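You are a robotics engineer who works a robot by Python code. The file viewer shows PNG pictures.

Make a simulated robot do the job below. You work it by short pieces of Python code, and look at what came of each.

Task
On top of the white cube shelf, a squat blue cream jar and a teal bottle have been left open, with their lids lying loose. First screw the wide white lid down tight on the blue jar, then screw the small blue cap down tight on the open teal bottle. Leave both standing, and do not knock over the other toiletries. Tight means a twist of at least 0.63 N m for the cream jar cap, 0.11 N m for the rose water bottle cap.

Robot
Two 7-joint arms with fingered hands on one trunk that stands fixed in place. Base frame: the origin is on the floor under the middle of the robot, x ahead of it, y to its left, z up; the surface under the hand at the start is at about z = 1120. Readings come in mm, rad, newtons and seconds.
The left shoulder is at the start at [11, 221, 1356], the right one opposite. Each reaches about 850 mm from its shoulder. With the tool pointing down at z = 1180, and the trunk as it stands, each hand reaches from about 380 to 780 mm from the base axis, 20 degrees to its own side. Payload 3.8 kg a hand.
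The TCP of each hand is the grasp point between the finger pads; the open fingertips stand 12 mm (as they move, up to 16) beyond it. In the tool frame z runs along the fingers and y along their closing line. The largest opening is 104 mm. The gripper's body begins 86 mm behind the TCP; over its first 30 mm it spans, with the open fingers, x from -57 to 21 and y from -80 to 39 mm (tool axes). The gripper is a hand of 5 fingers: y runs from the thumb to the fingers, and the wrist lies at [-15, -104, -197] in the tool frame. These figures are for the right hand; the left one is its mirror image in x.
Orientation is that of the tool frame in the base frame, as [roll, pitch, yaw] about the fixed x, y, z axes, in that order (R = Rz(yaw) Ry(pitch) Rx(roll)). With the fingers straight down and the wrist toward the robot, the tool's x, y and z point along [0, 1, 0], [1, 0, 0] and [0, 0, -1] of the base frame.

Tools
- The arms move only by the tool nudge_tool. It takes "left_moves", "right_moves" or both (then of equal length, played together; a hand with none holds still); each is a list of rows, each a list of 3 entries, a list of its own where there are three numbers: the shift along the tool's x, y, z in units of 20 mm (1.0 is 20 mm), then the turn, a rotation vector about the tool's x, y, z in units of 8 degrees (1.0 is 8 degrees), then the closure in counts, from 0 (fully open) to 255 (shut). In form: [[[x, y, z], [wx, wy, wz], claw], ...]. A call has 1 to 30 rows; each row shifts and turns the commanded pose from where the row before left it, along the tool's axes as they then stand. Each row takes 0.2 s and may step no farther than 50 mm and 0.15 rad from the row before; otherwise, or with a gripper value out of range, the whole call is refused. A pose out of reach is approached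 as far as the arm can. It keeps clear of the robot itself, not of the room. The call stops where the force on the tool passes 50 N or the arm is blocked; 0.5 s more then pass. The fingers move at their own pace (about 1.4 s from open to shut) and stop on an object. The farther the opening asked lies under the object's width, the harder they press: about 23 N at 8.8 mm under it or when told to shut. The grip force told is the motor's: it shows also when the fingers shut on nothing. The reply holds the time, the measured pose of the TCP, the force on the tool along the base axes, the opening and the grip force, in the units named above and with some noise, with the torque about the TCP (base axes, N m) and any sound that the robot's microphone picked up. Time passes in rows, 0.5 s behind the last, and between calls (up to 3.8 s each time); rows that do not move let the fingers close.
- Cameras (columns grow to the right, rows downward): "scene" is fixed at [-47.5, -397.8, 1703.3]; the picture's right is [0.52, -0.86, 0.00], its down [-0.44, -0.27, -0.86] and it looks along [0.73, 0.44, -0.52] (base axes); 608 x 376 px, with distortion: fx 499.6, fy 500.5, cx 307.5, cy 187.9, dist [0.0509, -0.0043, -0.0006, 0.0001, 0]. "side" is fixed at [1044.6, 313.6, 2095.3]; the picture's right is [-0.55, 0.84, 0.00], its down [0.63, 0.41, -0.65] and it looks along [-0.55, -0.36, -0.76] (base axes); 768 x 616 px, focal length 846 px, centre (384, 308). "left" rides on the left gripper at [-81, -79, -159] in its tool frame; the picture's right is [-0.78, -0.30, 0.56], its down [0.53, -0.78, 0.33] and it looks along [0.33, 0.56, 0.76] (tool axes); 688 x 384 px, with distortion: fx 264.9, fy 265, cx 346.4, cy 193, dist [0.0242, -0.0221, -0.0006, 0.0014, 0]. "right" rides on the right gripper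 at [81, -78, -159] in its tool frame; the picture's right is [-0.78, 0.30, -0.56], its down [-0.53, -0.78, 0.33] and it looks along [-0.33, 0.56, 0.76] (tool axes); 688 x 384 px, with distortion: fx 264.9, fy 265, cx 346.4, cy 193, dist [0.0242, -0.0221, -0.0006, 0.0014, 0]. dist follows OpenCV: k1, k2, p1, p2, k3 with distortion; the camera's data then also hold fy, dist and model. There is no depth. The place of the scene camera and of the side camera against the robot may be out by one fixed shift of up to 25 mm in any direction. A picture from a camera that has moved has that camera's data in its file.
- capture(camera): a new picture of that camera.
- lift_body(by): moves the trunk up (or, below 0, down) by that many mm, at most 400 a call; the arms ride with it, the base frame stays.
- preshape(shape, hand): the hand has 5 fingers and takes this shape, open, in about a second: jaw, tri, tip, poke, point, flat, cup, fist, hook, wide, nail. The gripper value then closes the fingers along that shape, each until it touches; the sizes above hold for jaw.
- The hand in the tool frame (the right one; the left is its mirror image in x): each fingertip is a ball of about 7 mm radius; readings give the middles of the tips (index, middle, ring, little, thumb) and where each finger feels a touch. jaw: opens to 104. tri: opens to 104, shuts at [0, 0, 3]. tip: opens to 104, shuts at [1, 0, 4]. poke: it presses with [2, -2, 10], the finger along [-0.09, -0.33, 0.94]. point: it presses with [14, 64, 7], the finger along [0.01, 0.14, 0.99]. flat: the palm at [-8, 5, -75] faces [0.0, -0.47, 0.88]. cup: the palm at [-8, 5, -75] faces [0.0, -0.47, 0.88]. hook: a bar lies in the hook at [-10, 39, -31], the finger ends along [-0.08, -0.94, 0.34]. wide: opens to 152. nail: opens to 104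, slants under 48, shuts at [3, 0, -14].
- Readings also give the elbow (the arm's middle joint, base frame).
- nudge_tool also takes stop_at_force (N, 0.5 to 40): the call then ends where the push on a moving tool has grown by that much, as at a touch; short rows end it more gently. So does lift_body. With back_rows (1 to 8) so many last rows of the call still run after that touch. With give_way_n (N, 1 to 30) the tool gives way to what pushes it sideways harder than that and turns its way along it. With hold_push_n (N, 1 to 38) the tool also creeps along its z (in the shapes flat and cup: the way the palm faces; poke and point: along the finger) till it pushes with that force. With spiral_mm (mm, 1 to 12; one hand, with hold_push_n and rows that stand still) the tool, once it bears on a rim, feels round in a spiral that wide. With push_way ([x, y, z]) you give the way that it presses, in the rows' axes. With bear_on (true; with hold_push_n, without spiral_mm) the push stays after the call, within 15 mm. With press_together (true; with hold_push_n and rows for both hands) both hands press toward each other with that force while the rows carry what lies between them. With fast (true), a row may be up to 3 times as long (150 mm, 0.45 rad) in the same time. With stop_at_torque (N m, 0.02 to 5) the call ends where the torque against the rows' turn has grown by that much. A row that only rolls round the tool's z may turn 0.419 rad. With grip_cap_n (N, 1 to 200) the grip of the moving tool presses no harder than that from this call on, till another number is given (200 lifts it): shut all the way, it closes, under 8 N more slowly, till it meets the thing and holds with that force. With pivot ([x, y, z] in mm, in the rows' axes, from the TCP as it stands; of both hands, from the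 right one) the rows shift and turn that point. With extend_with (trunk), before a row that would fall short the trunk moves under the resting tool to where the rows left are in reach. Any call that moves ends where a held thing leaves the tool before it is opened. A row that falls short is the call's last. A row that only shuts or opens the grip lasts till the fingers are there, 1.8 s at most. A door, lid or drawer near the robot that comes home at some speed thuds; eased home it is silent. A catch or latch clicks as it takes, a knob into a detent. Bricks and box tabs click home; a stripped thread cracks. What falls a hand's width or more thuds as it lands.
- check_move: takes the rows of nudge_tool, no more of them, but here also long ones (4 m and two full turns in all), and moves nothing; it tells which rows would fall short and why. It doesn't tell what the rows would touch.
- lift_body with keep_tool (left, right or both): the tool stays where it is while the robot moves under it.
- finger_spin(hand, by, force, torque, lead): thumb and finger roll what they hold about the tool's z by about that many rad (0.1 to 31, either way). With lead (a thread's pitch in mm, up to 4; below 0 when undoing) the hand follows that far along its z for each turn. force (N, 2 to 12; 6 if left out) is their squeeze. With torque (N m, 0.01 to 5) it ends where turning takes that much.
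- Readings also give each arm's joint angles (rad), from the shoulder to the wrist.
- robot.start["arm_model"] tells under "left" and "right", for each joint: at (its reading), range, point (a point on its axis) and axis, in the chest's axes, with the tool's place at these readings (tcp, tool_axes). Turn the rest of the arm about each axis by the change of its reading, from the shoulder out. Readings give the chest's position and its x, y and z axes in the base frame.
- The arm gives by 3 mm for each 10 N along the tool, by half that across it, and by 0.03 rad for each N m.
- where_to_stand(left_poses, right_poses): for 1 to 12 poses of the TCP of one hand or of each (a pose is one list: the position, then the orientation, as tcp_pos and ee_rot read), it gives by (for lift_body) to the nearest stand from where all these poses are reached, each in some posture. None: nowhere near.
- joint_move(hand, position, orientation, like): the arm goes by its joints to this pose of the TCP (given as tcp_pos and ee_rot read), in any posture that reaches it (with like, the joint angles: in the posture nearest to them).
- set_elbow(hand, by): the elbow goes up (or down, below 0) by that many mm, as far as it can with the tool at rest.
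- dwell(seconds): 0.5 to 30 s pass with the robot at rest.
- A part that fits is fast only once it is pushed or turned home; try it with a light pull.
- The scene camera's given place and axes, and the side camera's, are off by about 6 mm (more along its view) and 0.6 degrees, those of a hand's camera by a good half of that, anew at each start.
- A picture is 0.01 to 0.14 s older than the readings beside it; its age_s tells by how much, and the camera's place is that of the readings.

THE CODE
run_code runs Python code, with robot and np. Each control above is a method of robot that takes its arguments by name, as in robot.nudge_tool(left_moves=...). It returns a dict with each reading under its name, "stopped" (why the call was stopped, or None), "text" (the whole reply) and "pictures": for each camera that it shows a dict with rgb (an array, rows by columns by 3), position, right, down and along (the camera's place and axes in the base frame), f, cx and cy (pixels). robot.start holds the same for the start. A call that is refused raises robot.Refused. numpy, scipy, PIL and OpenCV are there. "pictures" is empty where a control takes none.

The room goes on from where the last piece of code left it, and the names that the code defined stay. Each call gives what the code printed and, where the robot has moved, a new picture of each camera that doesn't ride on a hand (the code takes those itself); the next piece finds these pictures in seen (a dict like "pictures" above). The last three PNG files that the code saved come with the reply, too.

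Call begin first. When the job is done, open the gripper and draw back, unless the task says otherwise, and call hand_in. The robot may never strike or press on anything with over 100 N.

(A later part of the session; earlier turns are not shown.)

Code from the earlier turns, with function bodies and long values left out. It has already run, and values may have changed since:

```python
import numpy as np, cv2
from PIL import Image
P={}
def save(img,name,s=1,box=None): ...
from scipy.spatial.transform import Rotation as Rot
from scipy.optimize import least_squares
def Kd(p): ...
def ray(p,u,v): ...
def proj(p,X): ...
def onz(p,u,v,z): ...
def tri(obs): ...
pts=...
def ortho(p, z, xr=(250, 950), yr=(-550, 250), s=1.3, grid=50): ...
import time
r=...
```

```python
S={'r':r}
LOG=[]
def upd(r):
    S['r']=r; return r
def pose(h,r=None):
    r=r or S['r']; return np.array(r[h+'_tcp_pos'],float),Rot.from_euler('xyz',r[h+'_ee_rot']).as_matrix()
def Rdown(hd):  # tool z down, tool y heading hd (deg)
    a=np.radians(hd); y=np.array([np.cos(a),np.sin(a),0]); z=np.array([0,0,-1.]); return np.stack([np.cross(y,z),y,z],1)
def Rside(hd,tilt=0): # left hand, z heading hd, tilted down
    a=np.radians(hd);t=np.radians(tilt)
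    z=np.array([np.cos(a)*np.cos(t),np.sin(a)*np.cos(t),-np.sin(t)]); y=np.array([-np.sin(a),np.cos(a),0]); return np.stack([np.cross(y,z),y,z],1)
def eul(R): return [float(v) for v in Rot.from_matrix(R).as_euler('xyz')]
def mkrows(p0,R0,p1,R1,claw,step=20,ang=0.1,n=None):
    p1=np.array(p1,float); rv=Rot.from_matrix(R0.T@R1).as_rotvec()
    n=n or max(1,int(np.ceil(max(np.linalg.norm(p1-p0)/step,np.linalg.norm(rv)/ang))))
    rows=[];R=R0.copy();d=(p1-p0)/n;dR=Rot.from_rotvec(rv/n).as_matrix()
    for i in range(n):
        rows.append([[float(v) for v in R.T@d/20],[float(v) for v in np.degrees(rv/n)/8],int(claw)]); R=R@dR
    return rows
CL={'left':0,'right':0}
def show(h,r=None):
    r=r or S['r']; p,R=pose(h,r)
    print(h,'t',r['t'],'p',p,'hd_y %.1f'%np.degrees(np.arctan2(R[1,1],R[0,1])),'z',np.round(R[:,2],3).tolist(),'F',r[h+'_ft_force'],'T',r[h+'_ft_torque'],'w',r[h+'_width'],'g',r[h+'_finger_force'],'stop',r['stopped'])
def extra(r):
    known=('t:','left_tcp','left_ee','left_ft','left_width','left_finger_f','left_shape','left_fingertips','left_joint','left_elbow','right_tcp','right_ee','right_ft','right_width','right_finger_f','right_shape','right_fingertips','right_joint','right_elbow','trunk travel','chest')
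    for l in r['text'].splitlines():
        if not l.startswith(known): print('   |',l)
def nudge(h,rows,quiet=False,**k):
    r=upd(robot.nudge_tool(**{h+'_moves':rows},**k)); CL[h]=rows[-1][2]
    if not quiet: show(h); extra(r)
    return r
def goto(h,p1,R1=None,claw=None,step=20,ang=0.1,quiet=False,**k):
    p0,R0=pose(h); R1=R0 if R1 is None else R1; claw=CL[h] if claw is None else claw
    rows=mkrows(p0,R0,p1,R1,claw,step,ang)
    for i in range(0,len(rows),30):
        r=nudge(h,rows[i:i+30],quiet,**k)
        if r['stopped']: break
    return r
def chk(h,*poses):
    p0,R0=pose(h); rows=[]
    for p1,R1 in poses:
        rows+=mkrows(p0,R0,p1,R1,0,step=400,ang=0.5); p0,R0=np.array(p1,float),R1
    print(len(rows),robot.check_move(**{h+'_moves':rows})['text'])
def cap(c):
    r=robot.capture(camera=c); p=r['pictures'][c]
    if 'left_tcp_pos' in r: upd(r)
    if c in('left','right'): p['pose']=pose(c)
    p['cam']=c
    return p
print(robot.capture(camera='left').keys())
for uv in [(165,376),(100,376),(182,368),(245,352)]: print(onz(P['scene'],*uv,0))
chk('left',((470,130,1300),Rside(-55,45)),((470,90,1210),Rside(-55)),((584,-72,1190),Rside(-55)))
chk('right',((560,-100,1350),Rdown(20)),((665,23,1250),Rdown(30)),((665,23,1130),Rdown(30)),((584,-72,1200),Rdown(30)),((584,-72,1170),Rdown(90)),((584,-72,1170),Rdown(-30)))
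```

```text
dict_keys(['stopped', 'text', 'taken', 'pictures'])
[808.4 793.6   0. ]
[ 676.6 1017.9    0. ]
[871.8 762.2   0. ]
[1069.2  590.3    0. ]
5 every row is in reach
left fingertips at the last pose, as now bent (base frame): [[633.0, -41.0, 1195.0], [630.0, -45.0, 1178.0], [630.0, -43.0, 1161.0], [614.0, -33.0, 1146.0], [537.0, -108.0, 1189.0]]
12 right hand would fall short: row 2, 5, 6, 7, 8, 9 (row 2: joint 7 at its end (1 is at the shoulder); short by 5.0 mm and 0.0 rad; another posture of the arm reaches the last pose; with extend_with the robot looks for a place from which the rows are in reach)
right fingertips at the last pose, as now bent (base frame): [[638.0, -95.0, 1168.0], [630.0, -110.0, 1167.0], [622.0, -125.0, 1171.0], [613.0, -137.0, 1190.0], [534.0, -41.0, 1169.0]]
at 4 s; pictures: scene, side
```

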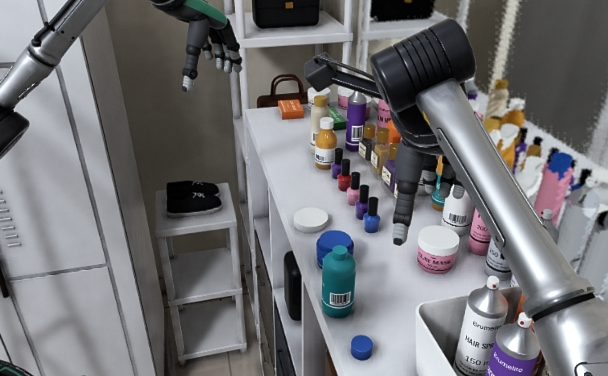

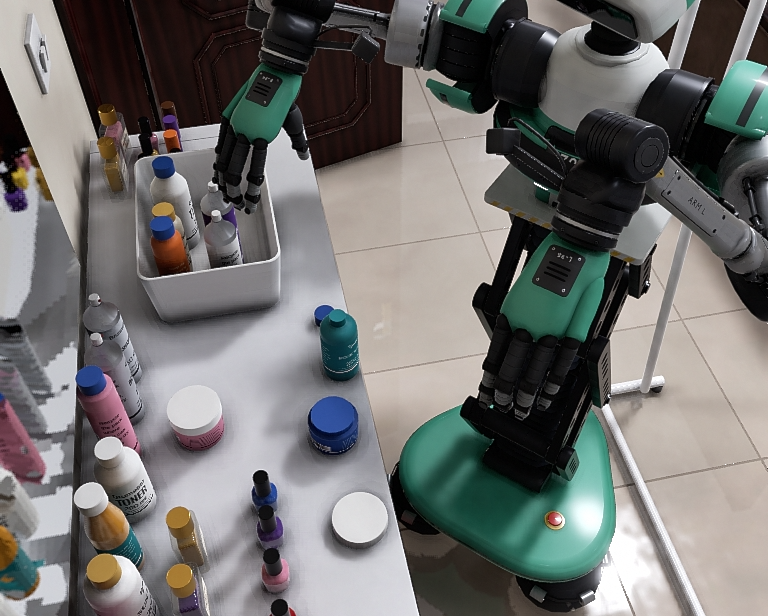

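```python
AM=robot.start['arm_model']
def fk(h,q,r=None,full=False):
    r=r or S['r']; m=AM[h]; R=np.eye(3);t=np.zeros(3);pts=[]
    for i in range(7):
        a=np.array(m['axis'][i]);a=a/np.linalg.norm(a);p=np.array(m['point'][i])
        pts.append(R@p+t)
        Ri=Rot.from_rotvec(a*(q[i]-m['at'][i])).as_matrix()
        t=t+R@(p-Ri@p);R=R@Ri
    C=np.array(r['chest axes']).T;c=np.array(r['chest position'])
    p=C@(R@np.array(m['tcp'])+t)+c;Rt=C@R@np.array(m['tool_axes']).T
    if full: return p,Rt,[C@x+c for x in pts]
    return p,Rt
def ik(h,p,R,q0,w=0.3):
    rg=np.array(AM[h]['range']);mid=rg.mean(1);half=(rg[:,1]-rg[:,0])/2
    def f(q):
        pp,RR=fk(h,q); return np.r_[pp-p,300*Rot.from_matrix(RR.T@R).as_rotvec(),w*((q-mid)/half)**3]
    s=least_squares(f,np.clip(q0,rg[:,0]+1e-3,rg[:,1]-1e-3),bounds=(rg[:,0],rg[:,1]))
    return s.x,np.linalg.norm(s.fun[:6])
np.set_printoptions(precision=2,suppress=True)
print(fk('right',S['r']['right_joint angles']))
qa=np.array(S['r']['right_joint angles']); qb=qa.copy(); qb[4]+=np.pi; qb[5]*=-1; qb[6]+=np.pi
print(qb,fk('right',qb))
for nm,q0 in [('a',qa),('b',qb)]:
  for p in [(665,23,1130),(584,-72,1170),(487,-128,1240),(428,-203,1130)]:
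    for hd in [90,60,30,0,-30,-60]:
        q,e=ik('right',np.array(p),Rdown(hd),q0); print(nm,p,hd,q,'%.1f'%e,fk('right',q,full=True)[2][3].round())
```

```text
(array([ 440.76, -256.  , 1377.4 ]), array([[-0.,  1.,  0.],
       [ 1.,  0., -0.],
       [-0.,  0., -1.]]))
[ 1.88  1.17 -1.24  1.96  1.45 -1.64  0.77] (array([ 440.72, -256.01, 1377.3 ]), array([[-0.,  1.,  0.],
       [ 1.,  0., -0.],
       [-0.,  0., -1.]]))
a (665, 23, 1130) 90 [ 1.67 -0.05 -2.57  0.4  -2.86 -1.12 -1.6 ] 73.6 [ 303. -191. 1360.]
a (665, 23, 1130) 60 [ 1.71  0.29 -1.92  1.22 -1.57  0.6  -3.  ] 95.4 [ 298. -277. 1385.]
a (665, 23, 1130) 30 [ 1.54  0.1  -1.61  0.75 -1.67  0.88 -2.97] 0.0 [ 305. -219. 1344.]
a (665, 23, 1130) 0 [ 1.6   0.02 -1.74  0.79 -1.94  1.03 -2.21] 0.0 [ 304. -196. 1357.]
a (665, 23, 1130) -30 [ 1.55 -0.37 -1.77  0.19 -1.98  1.23 -1.93] 1.0 [ 273.  -88. 1342.]
a (665, 23, 1130) -60 [ 1.53 -0.4  -1.62  0.19 -2.2   1.5  -1.47] 40.7 [ 268.  -79. 1342.]
a (584, -72, 1170) 90 [ 2.24  0.42 -2.57  1.83 -1.69  0.03 -3.  ] 174.3 [ 242. -324. 1504.]
a (584, -72, 1170) 60 [ 1.84  0.64 -1.91  1.63 -1.57  0.71 -3.  ] 77.6 [ 255. -374. 1411.]
a (584, -72, 1170) 30 [ 1.66  0.62 -1.66  1.49 -1.75  0.94 -2.72] 0.0 [ 265. -367. 1375.]
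a (584, -72, 1170) 0 [ 1.74  0.53 -1.75  1.54 -2.01  1.15 -2.  ] 0.0 [ 275. -344. 1394.]
a (584, -72, 1170) -30 [ 1.82  0.34 -1.88  1.41 -1.95  1.41 -1.49] 0.0 [ 289. -292. 1417.]
a (584, -72, 1170) -60 [ 1.84  0.12 -1.97  1.11 -1.76  1.63 -1.15] 0.0 [ 297. -227. 1421.]
a (487, -128, 1240) 90 [ 2.51  0.66 -2.57  2.18 -1.64  0.24 -3.  ] 177.9 [ 175. -386. 1534.]
a (487, -128, 1240) 60 [ 1.71  0.96 -1.5   1.95 -1.57  1.08 -3.  ] 65.1 [ 202. -442. 1384.]
a (487, -128, 1240) 30 [ 1.74  0.97 -1.52  1.93 -1.71  1.13 -2.64] 0.0 [ 198. -445. 1388.]
a (487, -128, 1240) 0 [ 1.89  0.87 -1.68  1.99 -1.92  1.34 -1.97] 0.0 [ 213. -425. 1417.]
a (487, -128, 1240) -30 [ 2.07  0.66 -1.89  1.91 -1.84  1.54 -1.41] 0.0 [ 233. -378. 1466.]
a (487, -128, 1240) -60 [ 2.19  0.42 -2.06  1.7  -1.58  1.68 -0.98] 0.0 [ 246. -316. 1503.]
a (428, -203, 1130) 90 [ 2.26  0.87 -2.57  2.25 -1.93  0.38 -3.  ] 162.1 [ 182. -434. 1464.]
a (428, -203, 1130) 60 [ 2.35  1.07 -2.57  2.2  -1.66  0.51 -3.  ] 67.7 [ 139. -468. 1447.]
a (428, -203, 1130) 30 [ 1.37  1.33 -1.45  2.19 -1.9   0.94 -2.72] 0.0 [ 109. -497. 1339.]
a (428, -203, 1130) 0 [ 1.43  1.24 -1.52  2.28 -2.24  1.24 -1.99] 0.0 [ 134. -487. 1340.]
a (428, -203, 1130) -30 [ 1.74  1.03 -1.84  2.24 -2.22  1.54 -1.36] 0.0 [ 186. -456. 1377.]
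a (428, -203, 1130) -60 [ 1.97  0.76 -2.09  2.08 -1.9   1.67 -0.81] 0.0 [ 229. -402. 1432.]
b (665, 23, 1130) 90 [ 1.51 -0.11 -1.41  0.19  2.02 -1.28 -1.36] 48.8 [ 298. -160. 1342.]
b (665, 23, 1130) 60 [ 1.49 -0.14 -1.23  0.19  1.67 -1.08 -0.85] 7.5 [ 297. -153. 1342.]
b (665, 23, 1130) 30 [ 1.41  0.08 -1.28  0.75  1.18 -0.99  0.14] 0.0 [ 302. -215. 1316.]
b (665, 23, 1130) 0 [ 1.44  0.02 -1.39  0.79  0.88 -1.15  0.85] 0.0 [ 302. -196. 1323.]
b (665, 23, 1130) -30 [ 1.5  -0.37 -1.32  0.19  0.7  -1.27  1.18] 1.1 [ 273.  -88. 1342.]
b (665, 23, 1130) -60 [ 1.52 -0.4  -1.55  0.19  0.87 -1.5   1.67] 40.8 [ 268.  -79. 1342.]
b (584, -72, 1170) 90 [ 1.42  0.34 -1.16  0.85  1.8  -1.44 -1.11] 0.0 [ 294. -293. 1323.]
b (584, -72, 1170) 60 [ 1.34  0.53 -1.16  1.26  1.54 -1.18 -0.41] 0.0 [ 273. -345. 1306.]
b (584, -72, 1170) 30 [ 1.39  0.6  -1.28  1.49  1.19 -1.13  0.36] 0.0 [ 266. -362. 1317.]
b (584, -72, 1170) 0 [ 1.53  0.54 -1.48  1.54  0.98 -1.29  1.06] 0.0 [ 277. -346. 1347.]
b (584, -72, 1170) -30 [ 1.7   0.37 -1.71  1.41  1.06 -1.5   1.6 ] 0.0 [ 293. -298. 1388.]
b (584, -72, 1170) -60 [ 1.78  0.14 -1.87  1.11  1.29 -1.69  1.98] 0.0 [ 300. -232. 1407.]
b (487, -128, 1240) 90 [ 1.48  0.78 -1.2   1.48  1.97 -1.44 -0.85] 0.0 [ 238. -407. 1345.]
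b (487, -128, 1240) 60 [ 1.45  0.91 -1.19  1.75  1.69 -1.24 -0.23] 0.0 [ 212. -435. 1342.]
b (487, -128, 1240) 30 [ 1.57  0.96 -1.32  1.93  1.36 -1.22  0.48] 0.0 [ 203. -443. 1361.]
b (487, -128, 1240) 0 [ 1.77  0.87 -1.55  1.99  1.17 -1.4   1.15] 0.0 [ 218. -425. 1398.]
b (487, -128, 1240) -30 [ 2.01  0.68 -1.82  1.91  1.26 -1.59  1.72] 0.0 [ 237. -381. 1453.]
b (487, -128, 1240) -60 [ 2.15  0.43 -2.02  1.7   1.54 -1.71  2.16] 0.0 [ 249. -319. 1496.]
b (428, -203, 1130) 90 [ 1.08  1.09 -1.05  1.76  1.91 -1.33 -1.01] 0.0 [ 157. -468. 1294.]
b (428, -203, 1130) 60 [ 0.91  1.22 -0.91  2.    1.63 -1.08 -0.4 ] 0.0 [ 119. -487. 1295.]
b (428, -203, 1130) 30 [ 0.98  1.29 -1.02  2.19  1.2  -1.03  0.38] 0.0 [ 106. -494. 1310.]
b (428, -203, 1130) 0 [ 1.21  1.22 -1.28  2.28  0.87 -1.29  1.11] 0.0 [ 132. -486. 1319.]
b (428, -203, 1130) -30 [ 1.59  1.04 -1.67  2.24  0.88 -1.6   1.74] 0.0 [ 184. -458. 1354.]
b (428, -203, 1130) -60 [ 1.88  0.79 -1.99  2.08  1.19 -1.73  2.3 ] 0.0 [ 229. -409. 1413.]
at 4 s; pictures: none, as the robot has not moved
```

```python
V={'L':[],'R':[]}
P['left']['pose']=pose('left',robot.start);P['right']['pose']=pose('right',robot.start)
V['L'].append(P['left']);V['R'].append(P['right'])
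goto('left',(490,110,1320),Rside(-55,45)); robot.dwell(seconds=0.5); V['L'].append(cap('left'))
goto('left',(470,90,1210),Rside(-55,0)); upd(robot.dwell(seconds=0.5)); V['L'].append(cap('left'))
print(S['r']['left_joint angles'],S['r']['left_elbow'],S['r']['left_fingertips'])
save(V['L'][1]['rgb'],'l1.png',2);save(V['L'][2]['rgb'],'l2.png',2)
```

```text
left t 6.2 p [ 489.5  109.4 1320.2] hd_y 35.1 z [0.408, -0.58, -0.705] F [0.3, 0.2, 0.6] T [-0.03, 0.0, 0.01] w 100.8 g 0.1 stop None
   | left joints allow a turn about the tool's z of: [1.222, -1.222]
left t 8.7 p [ 469.5   89.8 1209. ] hd_y 35.0 z [0.574, -0.819, -0.002] F [0.2, 0.2, 0.0] T [0.0, -0.01, -0.01] w 100.8 g 0.1 stop None
   | left joints allow a turn about the tool's z of: [5.76, -2.269]
[-0.063, 0.665, -0.389, 2.306, -0.351, -0.518, 2.464] [24.6, 391.4, 1117.3] [[-6.1, 57.7, 1.7], [11.4, 58.3, 3.3], [28.0, 58.9, 1.1], [42.7, 55.8, -18.1], [-0.3, -60.4, 2.6]]
at 9 s; pictures: scene, side, l1.png, l2.png
```

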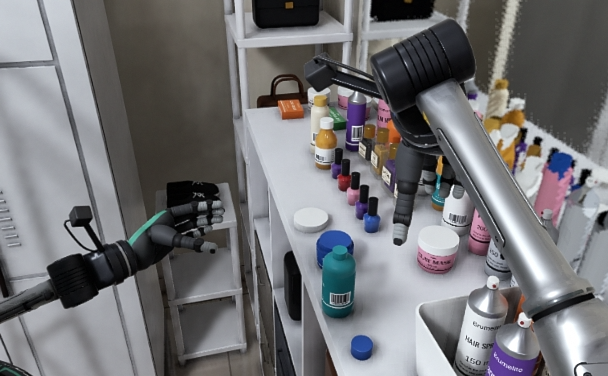

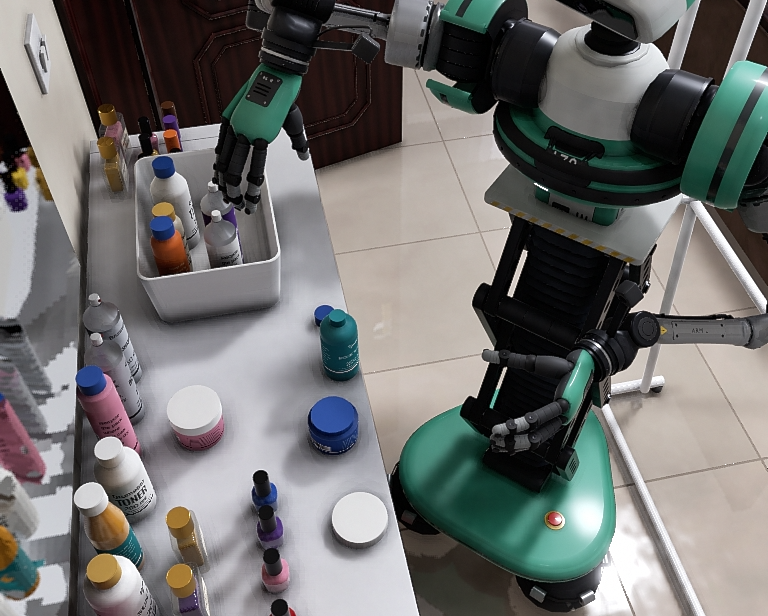

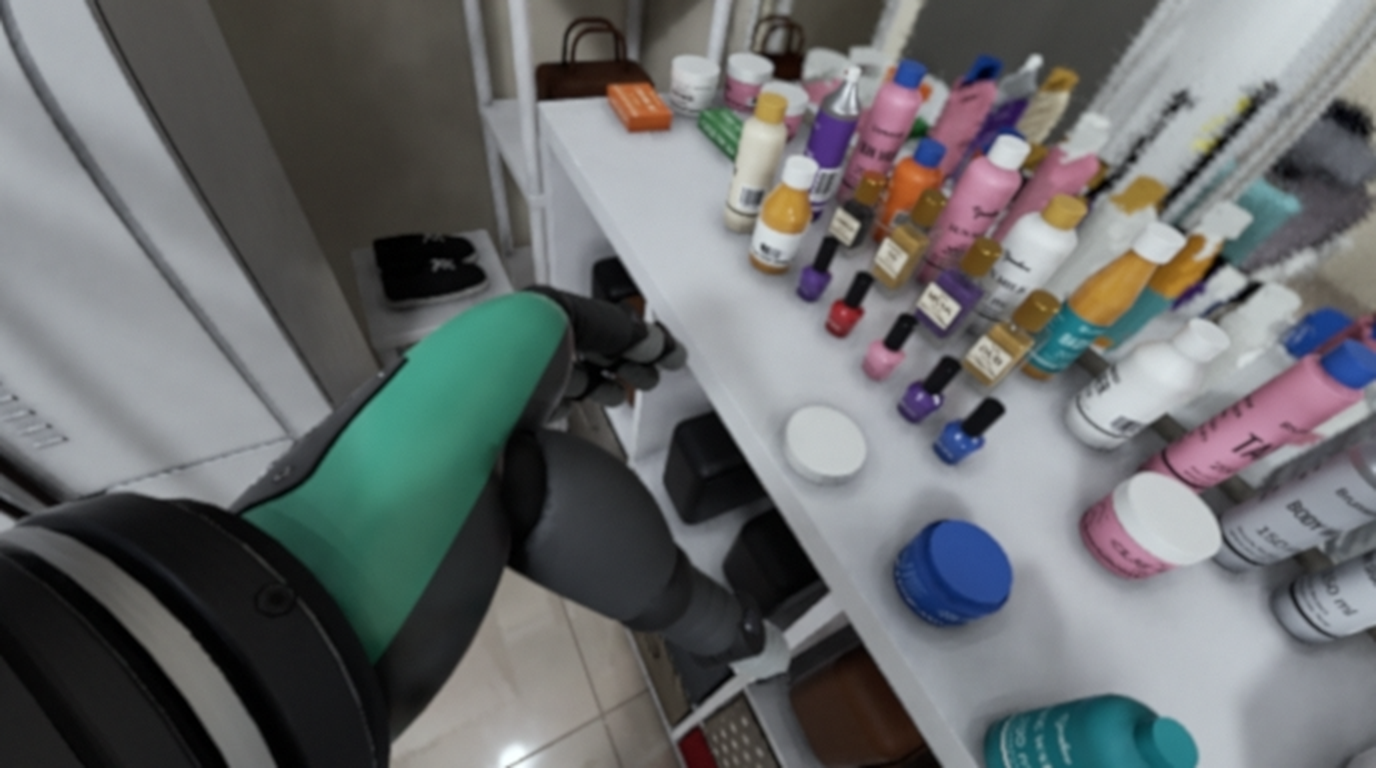

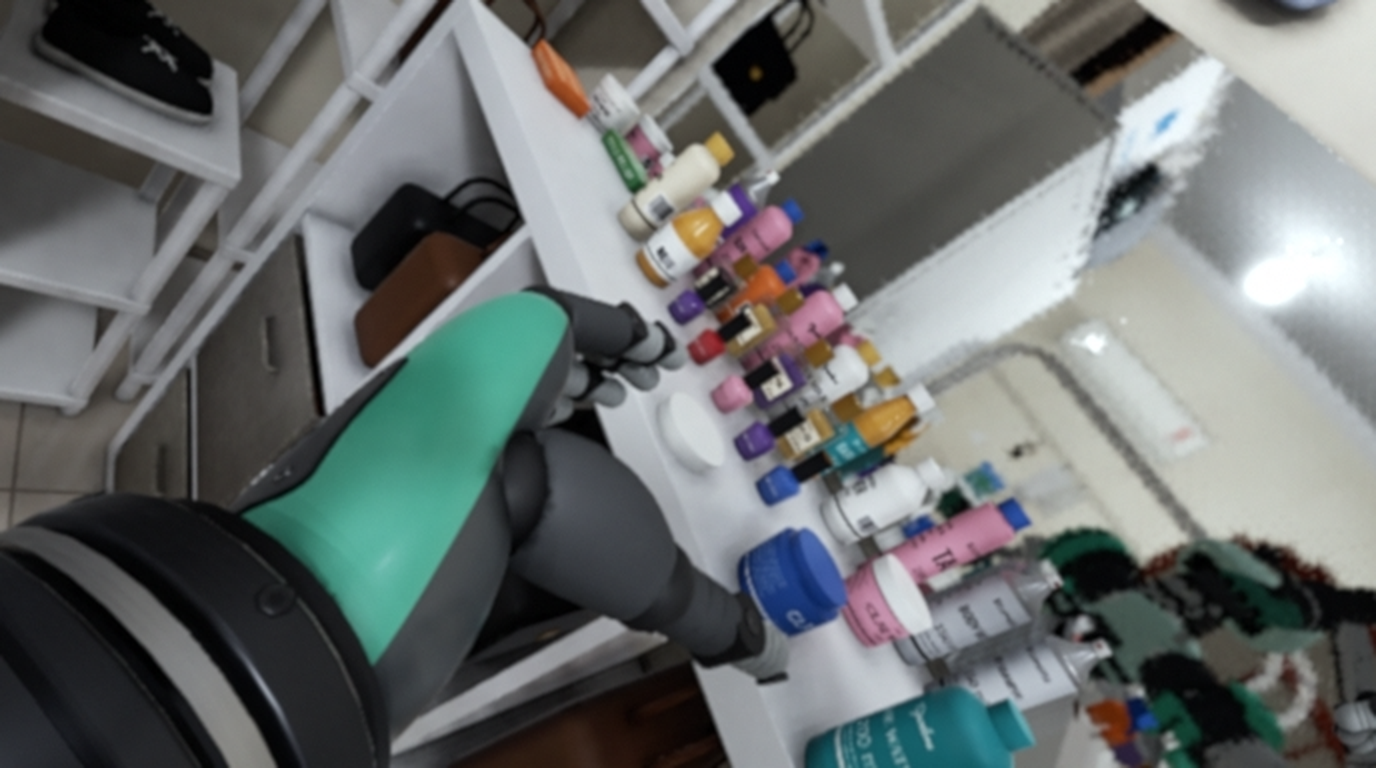

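```python
upd(robot.preshape(shape='tri',hand='right'))
for p,hd in [((480,-190,1350),-10),((500,-150,1310),20),((540,-100,1300),-35),((600,-50,1270),0),((645,5,1230),10)]:
    r=goto('right',p,Rdown(hd))
    if r['stopped']: break
    upd(robot.dwell(seconds=0.6)); V['R'].append(cap('right'))
    print(S['r']['right_joint angles'],S['r']['right_elbow'])
def sheet(ims,name,cols=2):
    ims=[Image.fromarray(i) if isinstance(i,np.ndarray) else i for i in ims]
    w=max(i.width for i in ims);h=max(i.height for i in ims);rows=-(-len(ims)//cols)
    o=Image.new('RGB',(w*cols,h*rows))
    for k,i in enumerate(ims): o.paste(i,((k%cols)*w,(k//cols)*h))
    o.save(name)
sheet([v['rgb'] for v in V['R']],'r.png')
```

```text
right t 11.8 p [ 481.1 -187.6 1349.4] hd_y -10.0 z [-0.004, -0.0, -1.0] F [0.5, -0.5, 0.1] T [0.02, 0.02, -0.02] w 102.1 g 0.0 stop None
   | right joints allow a turn about the tool's z of: [1.92, -0.698]
[1.848, 0.909, -1.319, 1.883, -1.85, 1.686, -2.063] [203.2, -431.4, 1417.1]
right t 13.9 p [ 501.3 -150.9 1310.2] hd_y 20.1 z [0.001, -0.001, -1.0] F [0.0, 0.1, 0.4] T [-0.03, -0.02, -0.02] w 102.1 g 0.1 stop None
   | right joints allow a turn about the tool's z of: [2.443, -0.349]
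[1.71, 0.916, -1.288, 1.833, -1.742, 1.382, -2.56] [207.3, -433.9, 1390.8]
right t 17.0 p [ 539.  -100.1 1301. ] hd_y -35.2 z [0.001, 0.002, -1.0] F [-0.1, 0.2, -0.1] T [0.01, 0.03, -0.02] w 102.1 g 0.0 stop None
   | right joints allow a turn about the tool's z of: [1.222, -1.222]
[1.822, 0.469, -1.475, 1.545, -2.012, 1.826, -1.578] [277.3, -326.1, 1424.1]
right t 19.5 p [ 598.8  -49.  1268.1] hd_y 0.2 z [0.002, 0.002, -1.0] F [-0.1, -0.9, 0.5] T [-0.01, -0.01, 0.01] w 102.1 g 0.1 stop None
   | right joints allow a turn about the tool's z of: [1.222, -0.524]
[1.728, 0.414, -1.463, 1.36, -1.995, 1.384, -2.182] [286.4, -310.9, 1400.9]
right t 21.7 p [ 644.3    5.6 1231.7] hd_y 9.9 z [-0.004, -0.006, -1.0] F [-0.6, -0.1, 0.9] T [0.02, -0.01, 0.04] w 102.1 g 0.0 stop None
   | right joints allow a turn about the tool's z of: [0.873, -0.349]
[1.662, 0.176, -1.473, 0.993, -1.965, 1.208, -2.445] [301.2, -240.5, 1379.8]
at 22 s; pictures: scene, side, r.png
```

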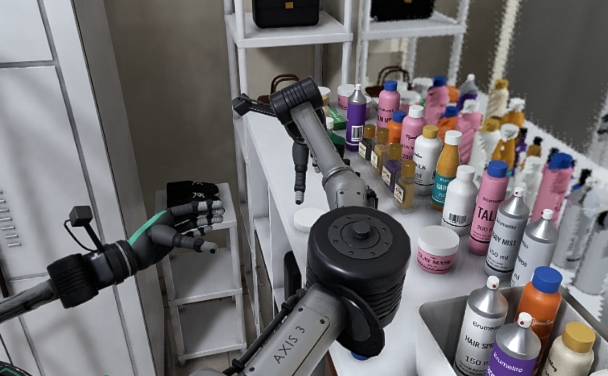

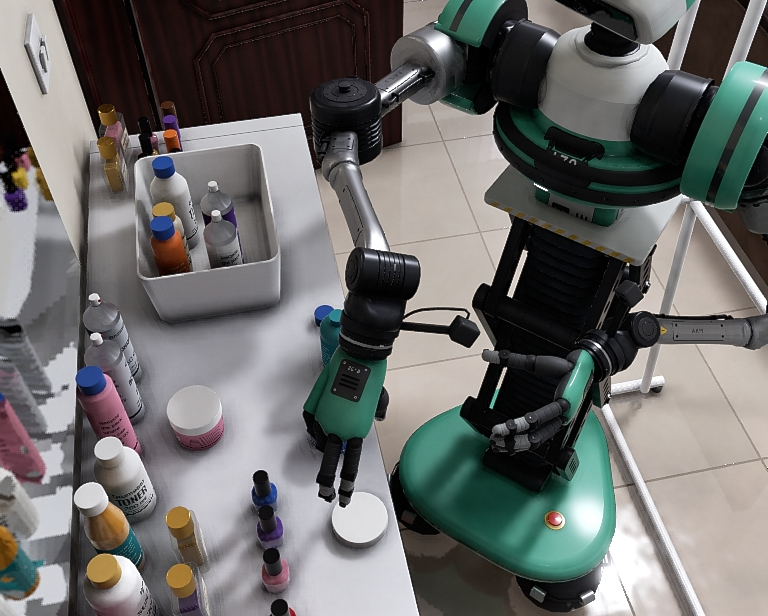

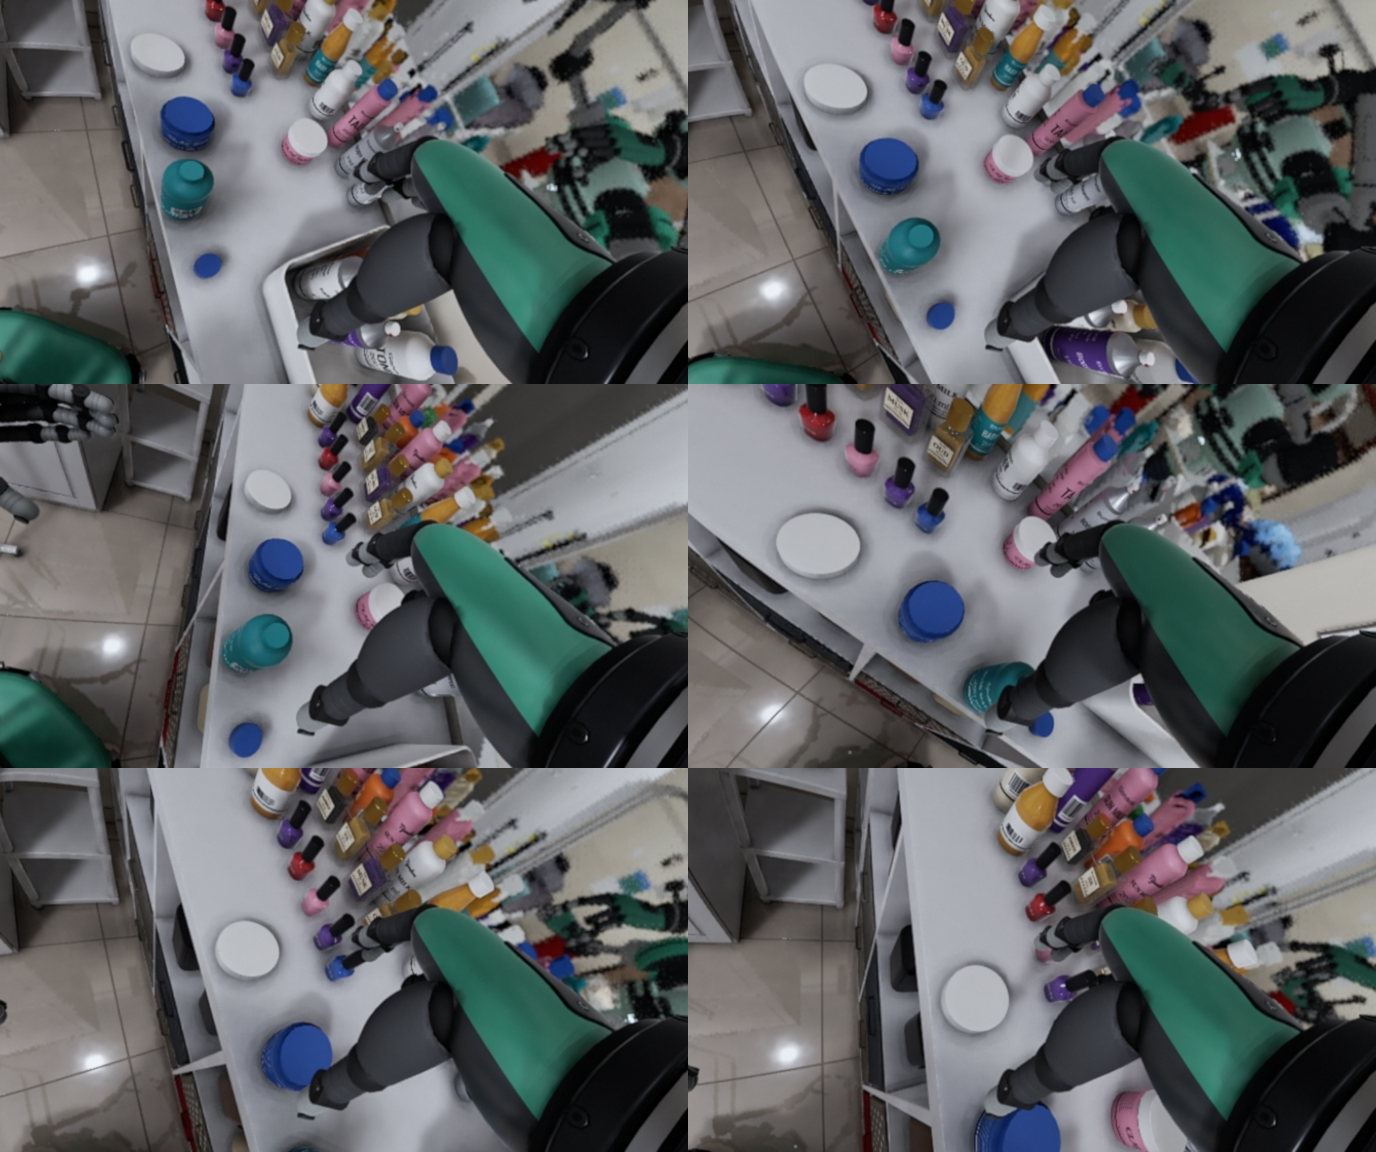

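```python
from scipy.ndimage import map_coordinates, gaussian_filter
for v in V['L']: v['cam']='left'
for v in V['R']: v['cam']='right'
P['side']['cam']='side';P['scene']['cam']='scene'
CAL={c:np.zeros(6) for c in ['left','right','side','scene']}
def corr(p,cal=None):
    c=(cal or CAL)[p['cam']]; A=np.stack([p['right'],p['down'],p['along']],1)
    U,_,Vt=np.linalg.svd(A);A=U@Vt
    B=A@Rot.from_rotvec(c[3:]/1000).as_matrix(); q=dict(p); q['position']=p['position']+A@c[:3]; q['right'],q['down'],q['along']=B.T; return q
R_=V['R'];L_=V['L']
obs={'lid':[(R_[0],157.5,52),(R_[1],147,85),(R_[2],268,105),(R_[3],130,159),(R_[4],248,180),(R_[5],287,230),(L_[0],492,182),(L_[1],413,220),(P['side'],360,517.5),(P['scene'],311,217)],
'jar':[(R_[0],187.5,114.5),(R_[1],201,158),(R_[2],280,177),(R_[3],246,222),(R_[4],304,281),(L_[0],606,177),(L_[1],483,283),(P['side'],332.7,414.5),(P['scene'],334,241)],
'bottle':[(R_[0],191.5,170),(R_[1],234,236),(R_[2],279,249),(L_[1],586,371),(P['side'],337.5,316),(P['scene'],340,250)],
'cap':[(R_[0],207.5,265.5),(R_[1],252,315),(R_[2],247,354),(P['side'],324,313),(P['scene'],362,343)]}
cams=['left','right','side','scene']
def prior(cal):
    return np.concatenate([cal[c]/np.array([3,3,3,5,5,5] if c in('left','right') else [15,15,15,10,10,10]) for c in cams])
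def f(x):
    cal={c:x[6*i:6*i+6] for i,c in enumerate(cams)}; res=[prior(cal)]
    for k,(n,o) in enumerate(obs.items()):
        for p,u,v in o: res.append((proj(corr(p,cal),x[24+3*k:27+3*k])[0]-[u,v])/1.0)
    return np.concatenate(res)
x0=np.r_[np.zeros(24),665,23,1140,584,-72,1175,487,-128,1240,428,-203,1140]
s=least_squares(f,x0,loss='soft_l1');print(s.x[:24].reshape(4,6));print(s.x[24:].reshape(4,3));print(np.abs(s.fun[24:]).max(),s.fun[24:].std())
for i,c in enumerate(cams): CAL[c]=s.x[6*i:6*i+6].copy()
C={n:np.r_[s.x[24+3*k:27+3*k],rad] for k,(n,rad) in enumerate([('lid',33.5),('jar',29),('bottle',10.5),('cap',14.5)])}
def circ(c,n=72):
    a=np.linspace(0,2*np.pi,n,endpoint=False); return np.stack([c[0]+c[3]*np.cos(a),c[1]+c[3]*np.sin(a),np.full(n,c[2])],1)
def zoom(p,cs,ctr=None,half=50,s=5,dots=None):
    q=corr(p); ctr=proj(q,cs[0][:3])[0] if ctr is None else ctr
    M=np.array([[s,0,-(ctr[0]-half)*s],[0,s,-(ctr[1]-half)*s]],float)
    im=cv2.warpAffine(p['rgb'],M,(int(2*half*s),int(2*half*s)),flags=cv2.INTER_CUBIC)
    for c in cs:
        for u in proj(q,circ(c,36)): cv2.circle(im,tuple(int(round(t)) for t in M@np.r_[u,1]),1,(255,0,0),-1)
    if dots is not None:
        for u in dots: cv2.circle(im,tuple(int(round(t)) for t in M@np.r_[u,1]),1,(255,255,0),-1)
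    return im
sheet([zoom(p,[C['lid']],half=45,s=4) for p,_,_ in obs['lid']],'a.png',5)
sheet([zoom(p,[C['jar']],half=45,s=4) for p,_,_ in obs['jar']]+[zoom(L_[2],[C['jar']],half=45,s=4)],'b.png',5)
sheet([zoom(p,[C['bottle']],half=22.5,s=8) for p,_,_ in obs['bottle']]+[zoom(L_[2],[C['bottle']],half=22.5,s=8)]+[zoom(p,[C['cap']],half=22.5,s=8) for p,_,_ in obs['cap']],'c.png',4)
```

```text
[[ 0.54  2.6   0.67 -2.07 -1.37  1.19]
 [-0.26  0.07  5.34 -2.32  8.27 -0.09]
 [-9.52 12.89  8.94 -5.73 -1.76 -3.1 ]
 [ 2.69 -0.2  -5.94  1.19  4.73  2.95]]
[[ 672.3    22.04 1131.02]
 [ 588.32  -76.88 1164.85]
 [ 493.54 -134.71 1231.05]
 [ 432.06 -206.72 1129.01]]
2.928202224227249 0.8909982551799556
at 22 s; pictures: a.png, b.png, c.png
```

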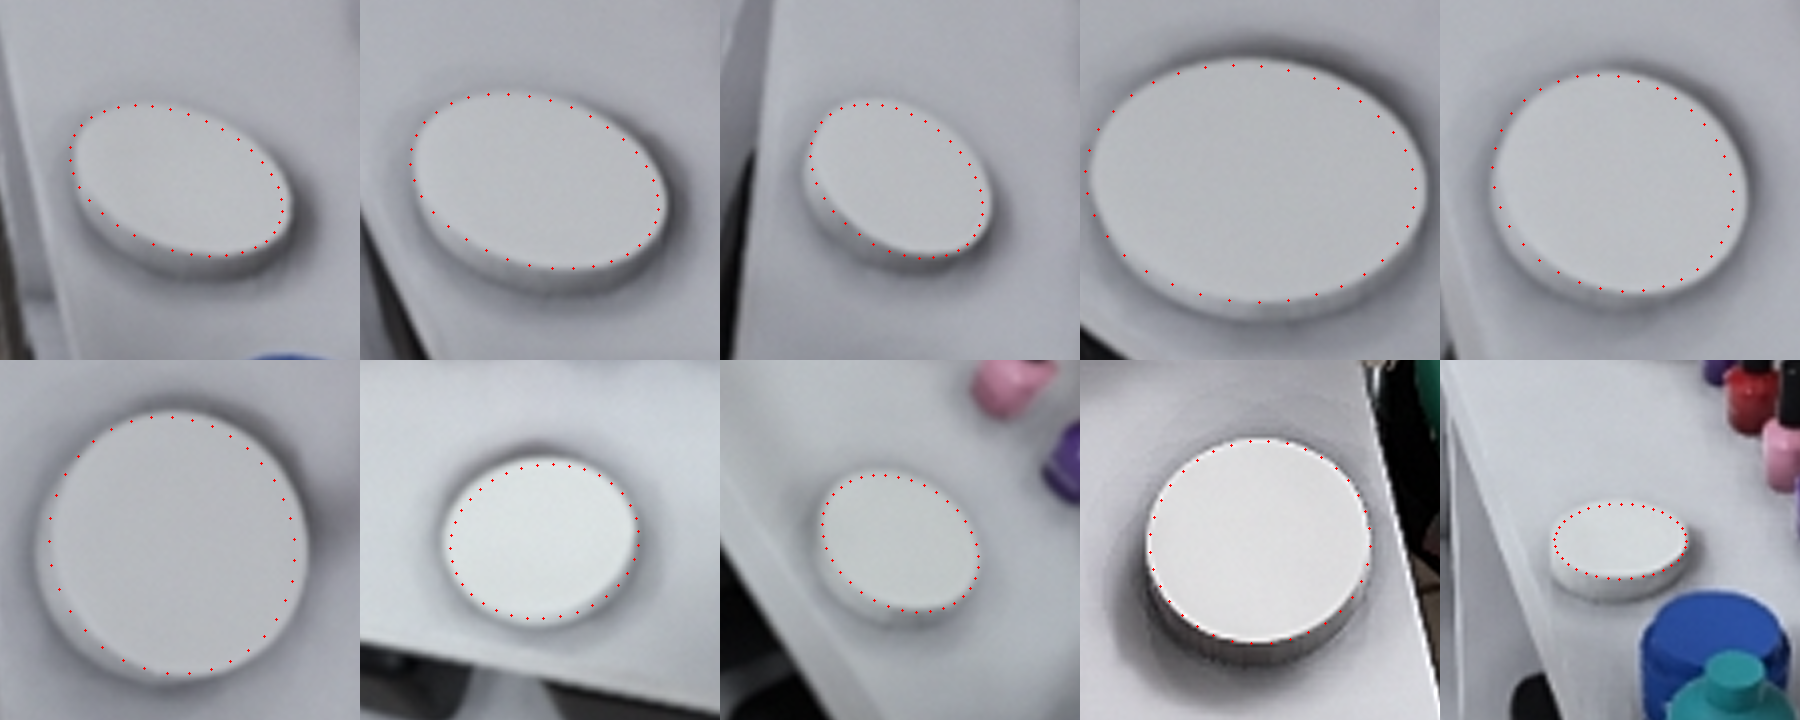

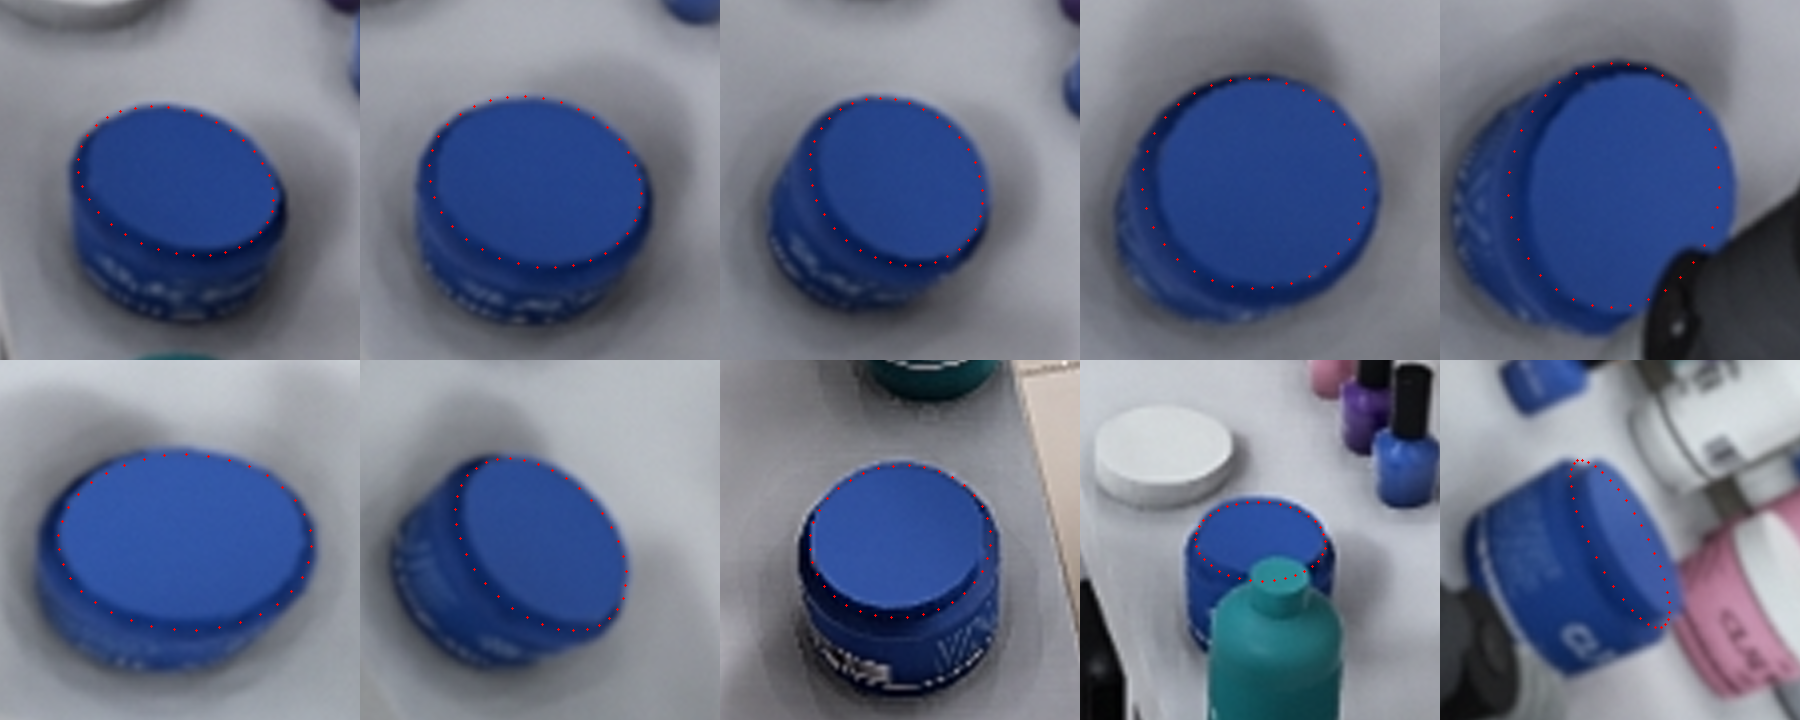

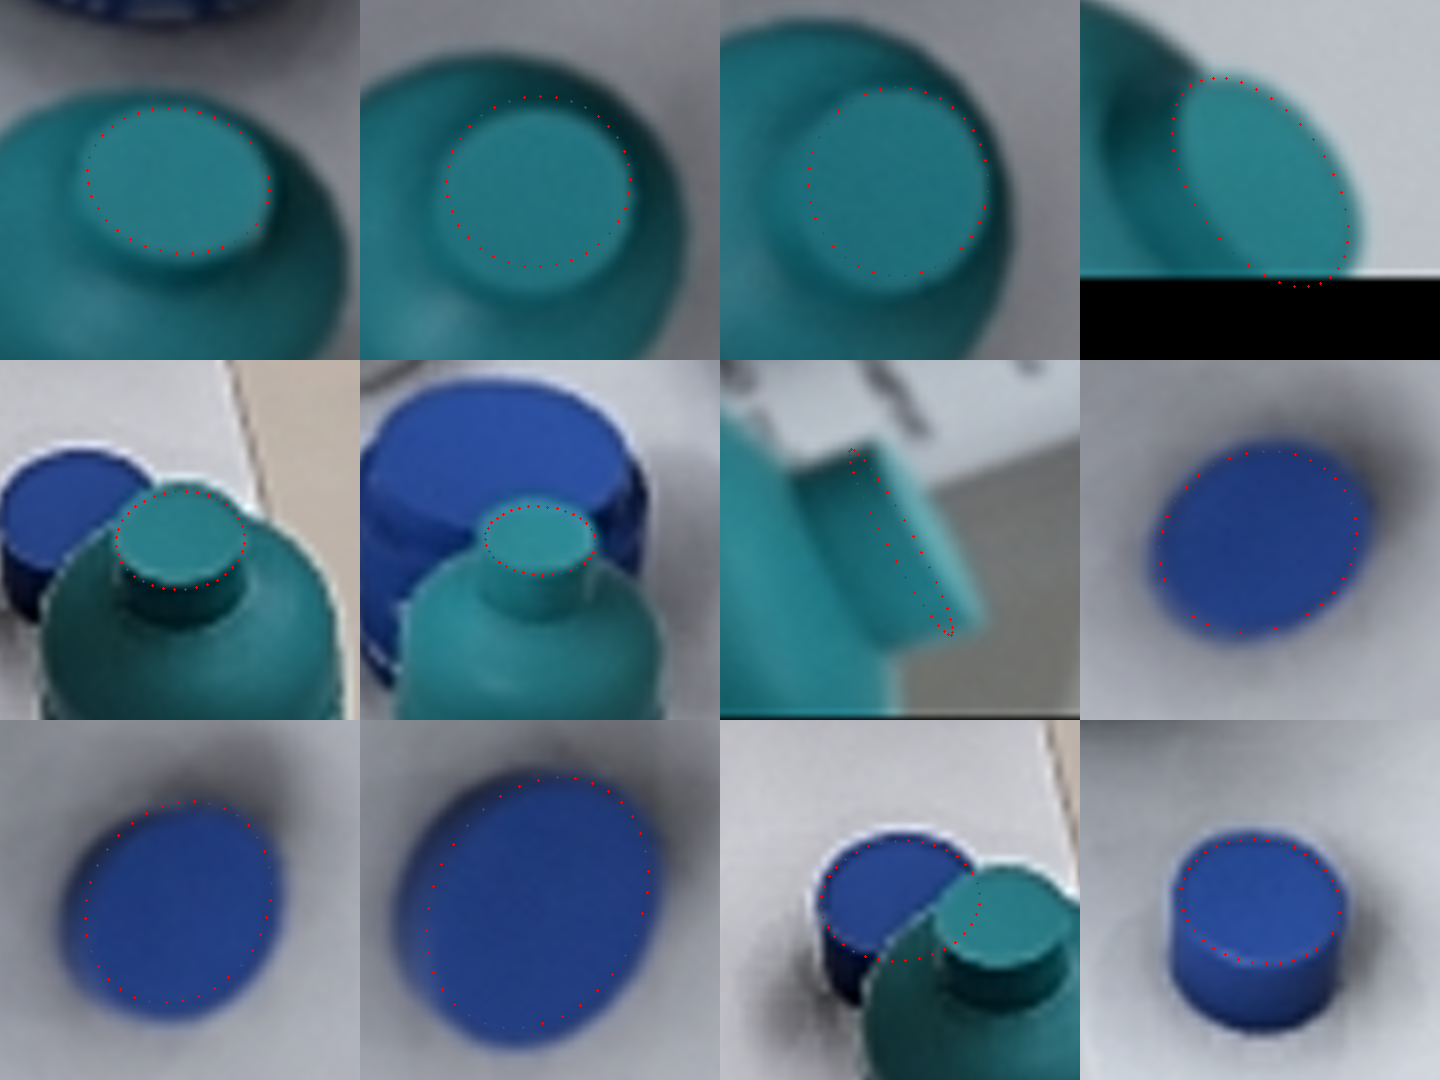

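```python
def edges(p,c,w=3.5,n=72,thr=2.0,sig=0.6):
    q=corr(p); U=proj(q,circ(c,n)); T=np.roll(U,-1,0)-np.roll(U,1,0); N=np.stack([T[:,1],-T[:,0]],1);N/=np.linalg.norm(N,axis=1)[:,None]
    ctr=U.mean(0); N*=np.sign(((U-ctr)*N).sum(1))[:,None]
    g=gaussian_filter(p['rgb'].astype(float)@np.array([.299,.587,.114]),sig)
    ts=np.arange(-w-0.5,w+0.51,0.125); out=[]
    H,W=g.shape
    for u,nn in zip(U,N):
        tt=np.array([-nn[1],nn[0]]); pts=u[None]+ts[:,None]*nn[None]
        if pts.min()<1 or pts[:,0].max()>W-2 or pts[:,1].max()>H-2: continue
        v=np.mean([map_coordinates(g,[(pts+k*tt)[:,1],(pts+k*tt)[:,0]],order=1) for k in(-0.7,0,0.7)],0)
        d=np.abs(v[8:]-v[:-8]); tc=ts[4:-4]; d=gaussian_filter(d,2)
        pk=[i for i in range(1,len(d)-1) if d[i]>=d[i-1] and d[i]>d[i+1] and d[i]>thr and d[i]>0.2*d.max()]
        if pk: out.append(u+tc[pk[0]]*nn)
    return np.array(out).reshape(-1,2)
def cres(q,c,E):
    # pixel residual of edge points against a horizontal circle
    if len(E)==0: return np.zeros(0)
    U=proj(q,circ(c,180)); i=np.argmin(((E[:,None]-U[None])**2).sum(2),1)
    T=U[(i+1)%180]-U[i-1];N=np.stack([T[:,1],-T[:,0]],1);N/=np.linalg.norm(N,axis=1)[:,None]
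    return ((E-U[i])*N).sum(1)
views={n:[p for p,_,_ in o] for n,o in obs.items()}
views['jar'].append(L_[2]);views['bottle'].append(L_[2]);views['lid'].append(L_[2])
C['lid'][3]=35;C['bottle'][3]=11.3;C['cap'][3]=15.3;C['jar'][2]+=2;C['bottle'][2]+=2
def bundle(views,iters=(4,3,2.5),usecal=True):
    names=list(views)
    for w in iters:
        E={(n,j):edges(p,C[n],w) for n in names for j,p in enumerate(views[n])}
        def f(x):
            cal={c:x[6*i:6*i+6] for i,c in enumerate(cams)} if usecal else CAL; res=[]
            for k,n in enumerate(names):
                for j,p in enumerate(views[n]):
                    e=cres(corr(p,cal),x[24+4*k:28+4*k],E[n,j]); res.append(np.sign(e)*np.sqrt(np.log1p((e/0.5)**2))*0.4)
            return np.concatenate([prior({c:x[6*i:6*i+6] for i,c in enumerate(cams)})]+res)
        x0=np.concatenate([CAL[c] for c in cams]+[C[n] for n in names])
        s=least_squares(f,x0,max_nfev=25,diff_step=None,x_scale=1.0)
        if usecal:
            for i,c in enumerate(cams): CAL[c]=s.x[6*i:6*i+6].copy()
        for k,n in enumerate(names): C[n]=s.x[24+4*k:28+4*k].copy()
    print(CAL);print({n:C[n] for n in names})
    for n in names: print(n,[round(float(np.median(np.abs(cres(corr(p),C[n],E[n,j])))),2) if len(E[n,j]) else None for j,p in enumerate(views[n])])
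    return E
t0=time.time();E=bundle(views);print(time.time()-t0)
sheet([zoom(p,[C['lid']],half=45,s=4,dots=E['lid',j]) for j,p in enumerate(views['lid'])],'a.png',4)
sheet([zoom(p,[C['jar']],half=45,s=4,dots=E['jar',j]) for j,p in enumerate(views['jar'])],'b.png',5)
sheet([zoom(p,[C[n]],half=22.5,s=8,dots=E[n,j]) for n in ['bottle','cap'] for j,p in enumerate(views[n])],'c.png',4)
```

```text
{'left': array([ 0.4 ,  2.17, -2.52, -2.5 ,  1.91,  7.02]), 'right': array([ 1.24,  1.85,  6.77,  0.  , -0.8 ,  3.85]), 'side': array([-4.42,  6.04,  2.91, -8.7 , -3.67,  5.01]), 'scene': array([-1.51,  4.89,  9.11,  6.19, 10.01,  1.67])}
{'lid': array([ 671.12,   21.27, 1134.44,   34.03]), 'jar': array([ 585.98,  -77.72, 1170.96,   27.82]), 'bottle': array([ 489.55, -134.35, 1235.54,   10.91]), 'cap': array([ 430.36, -204.86, 1135.13,   15.65])}
lid [0.15, 0.27, 0.12, 0.24, 0.62, 0.25, 0.25, 0.13, 0.12, 0.11, 0.31]
jar [0.24, 0.38, 0.13, 0.5, 0.81, 0.25, 0.14, 0.13, 0.11, 0.24]
bottle [0.49, 0.36, 0.12, 0.12, 0.13, 0.06, 0.15]
cap [0.38, 0.28, 0.15, 0.13, 0.14]
86.75399208068848
at 22 s; pictures: a.png, b.png, c.png
```

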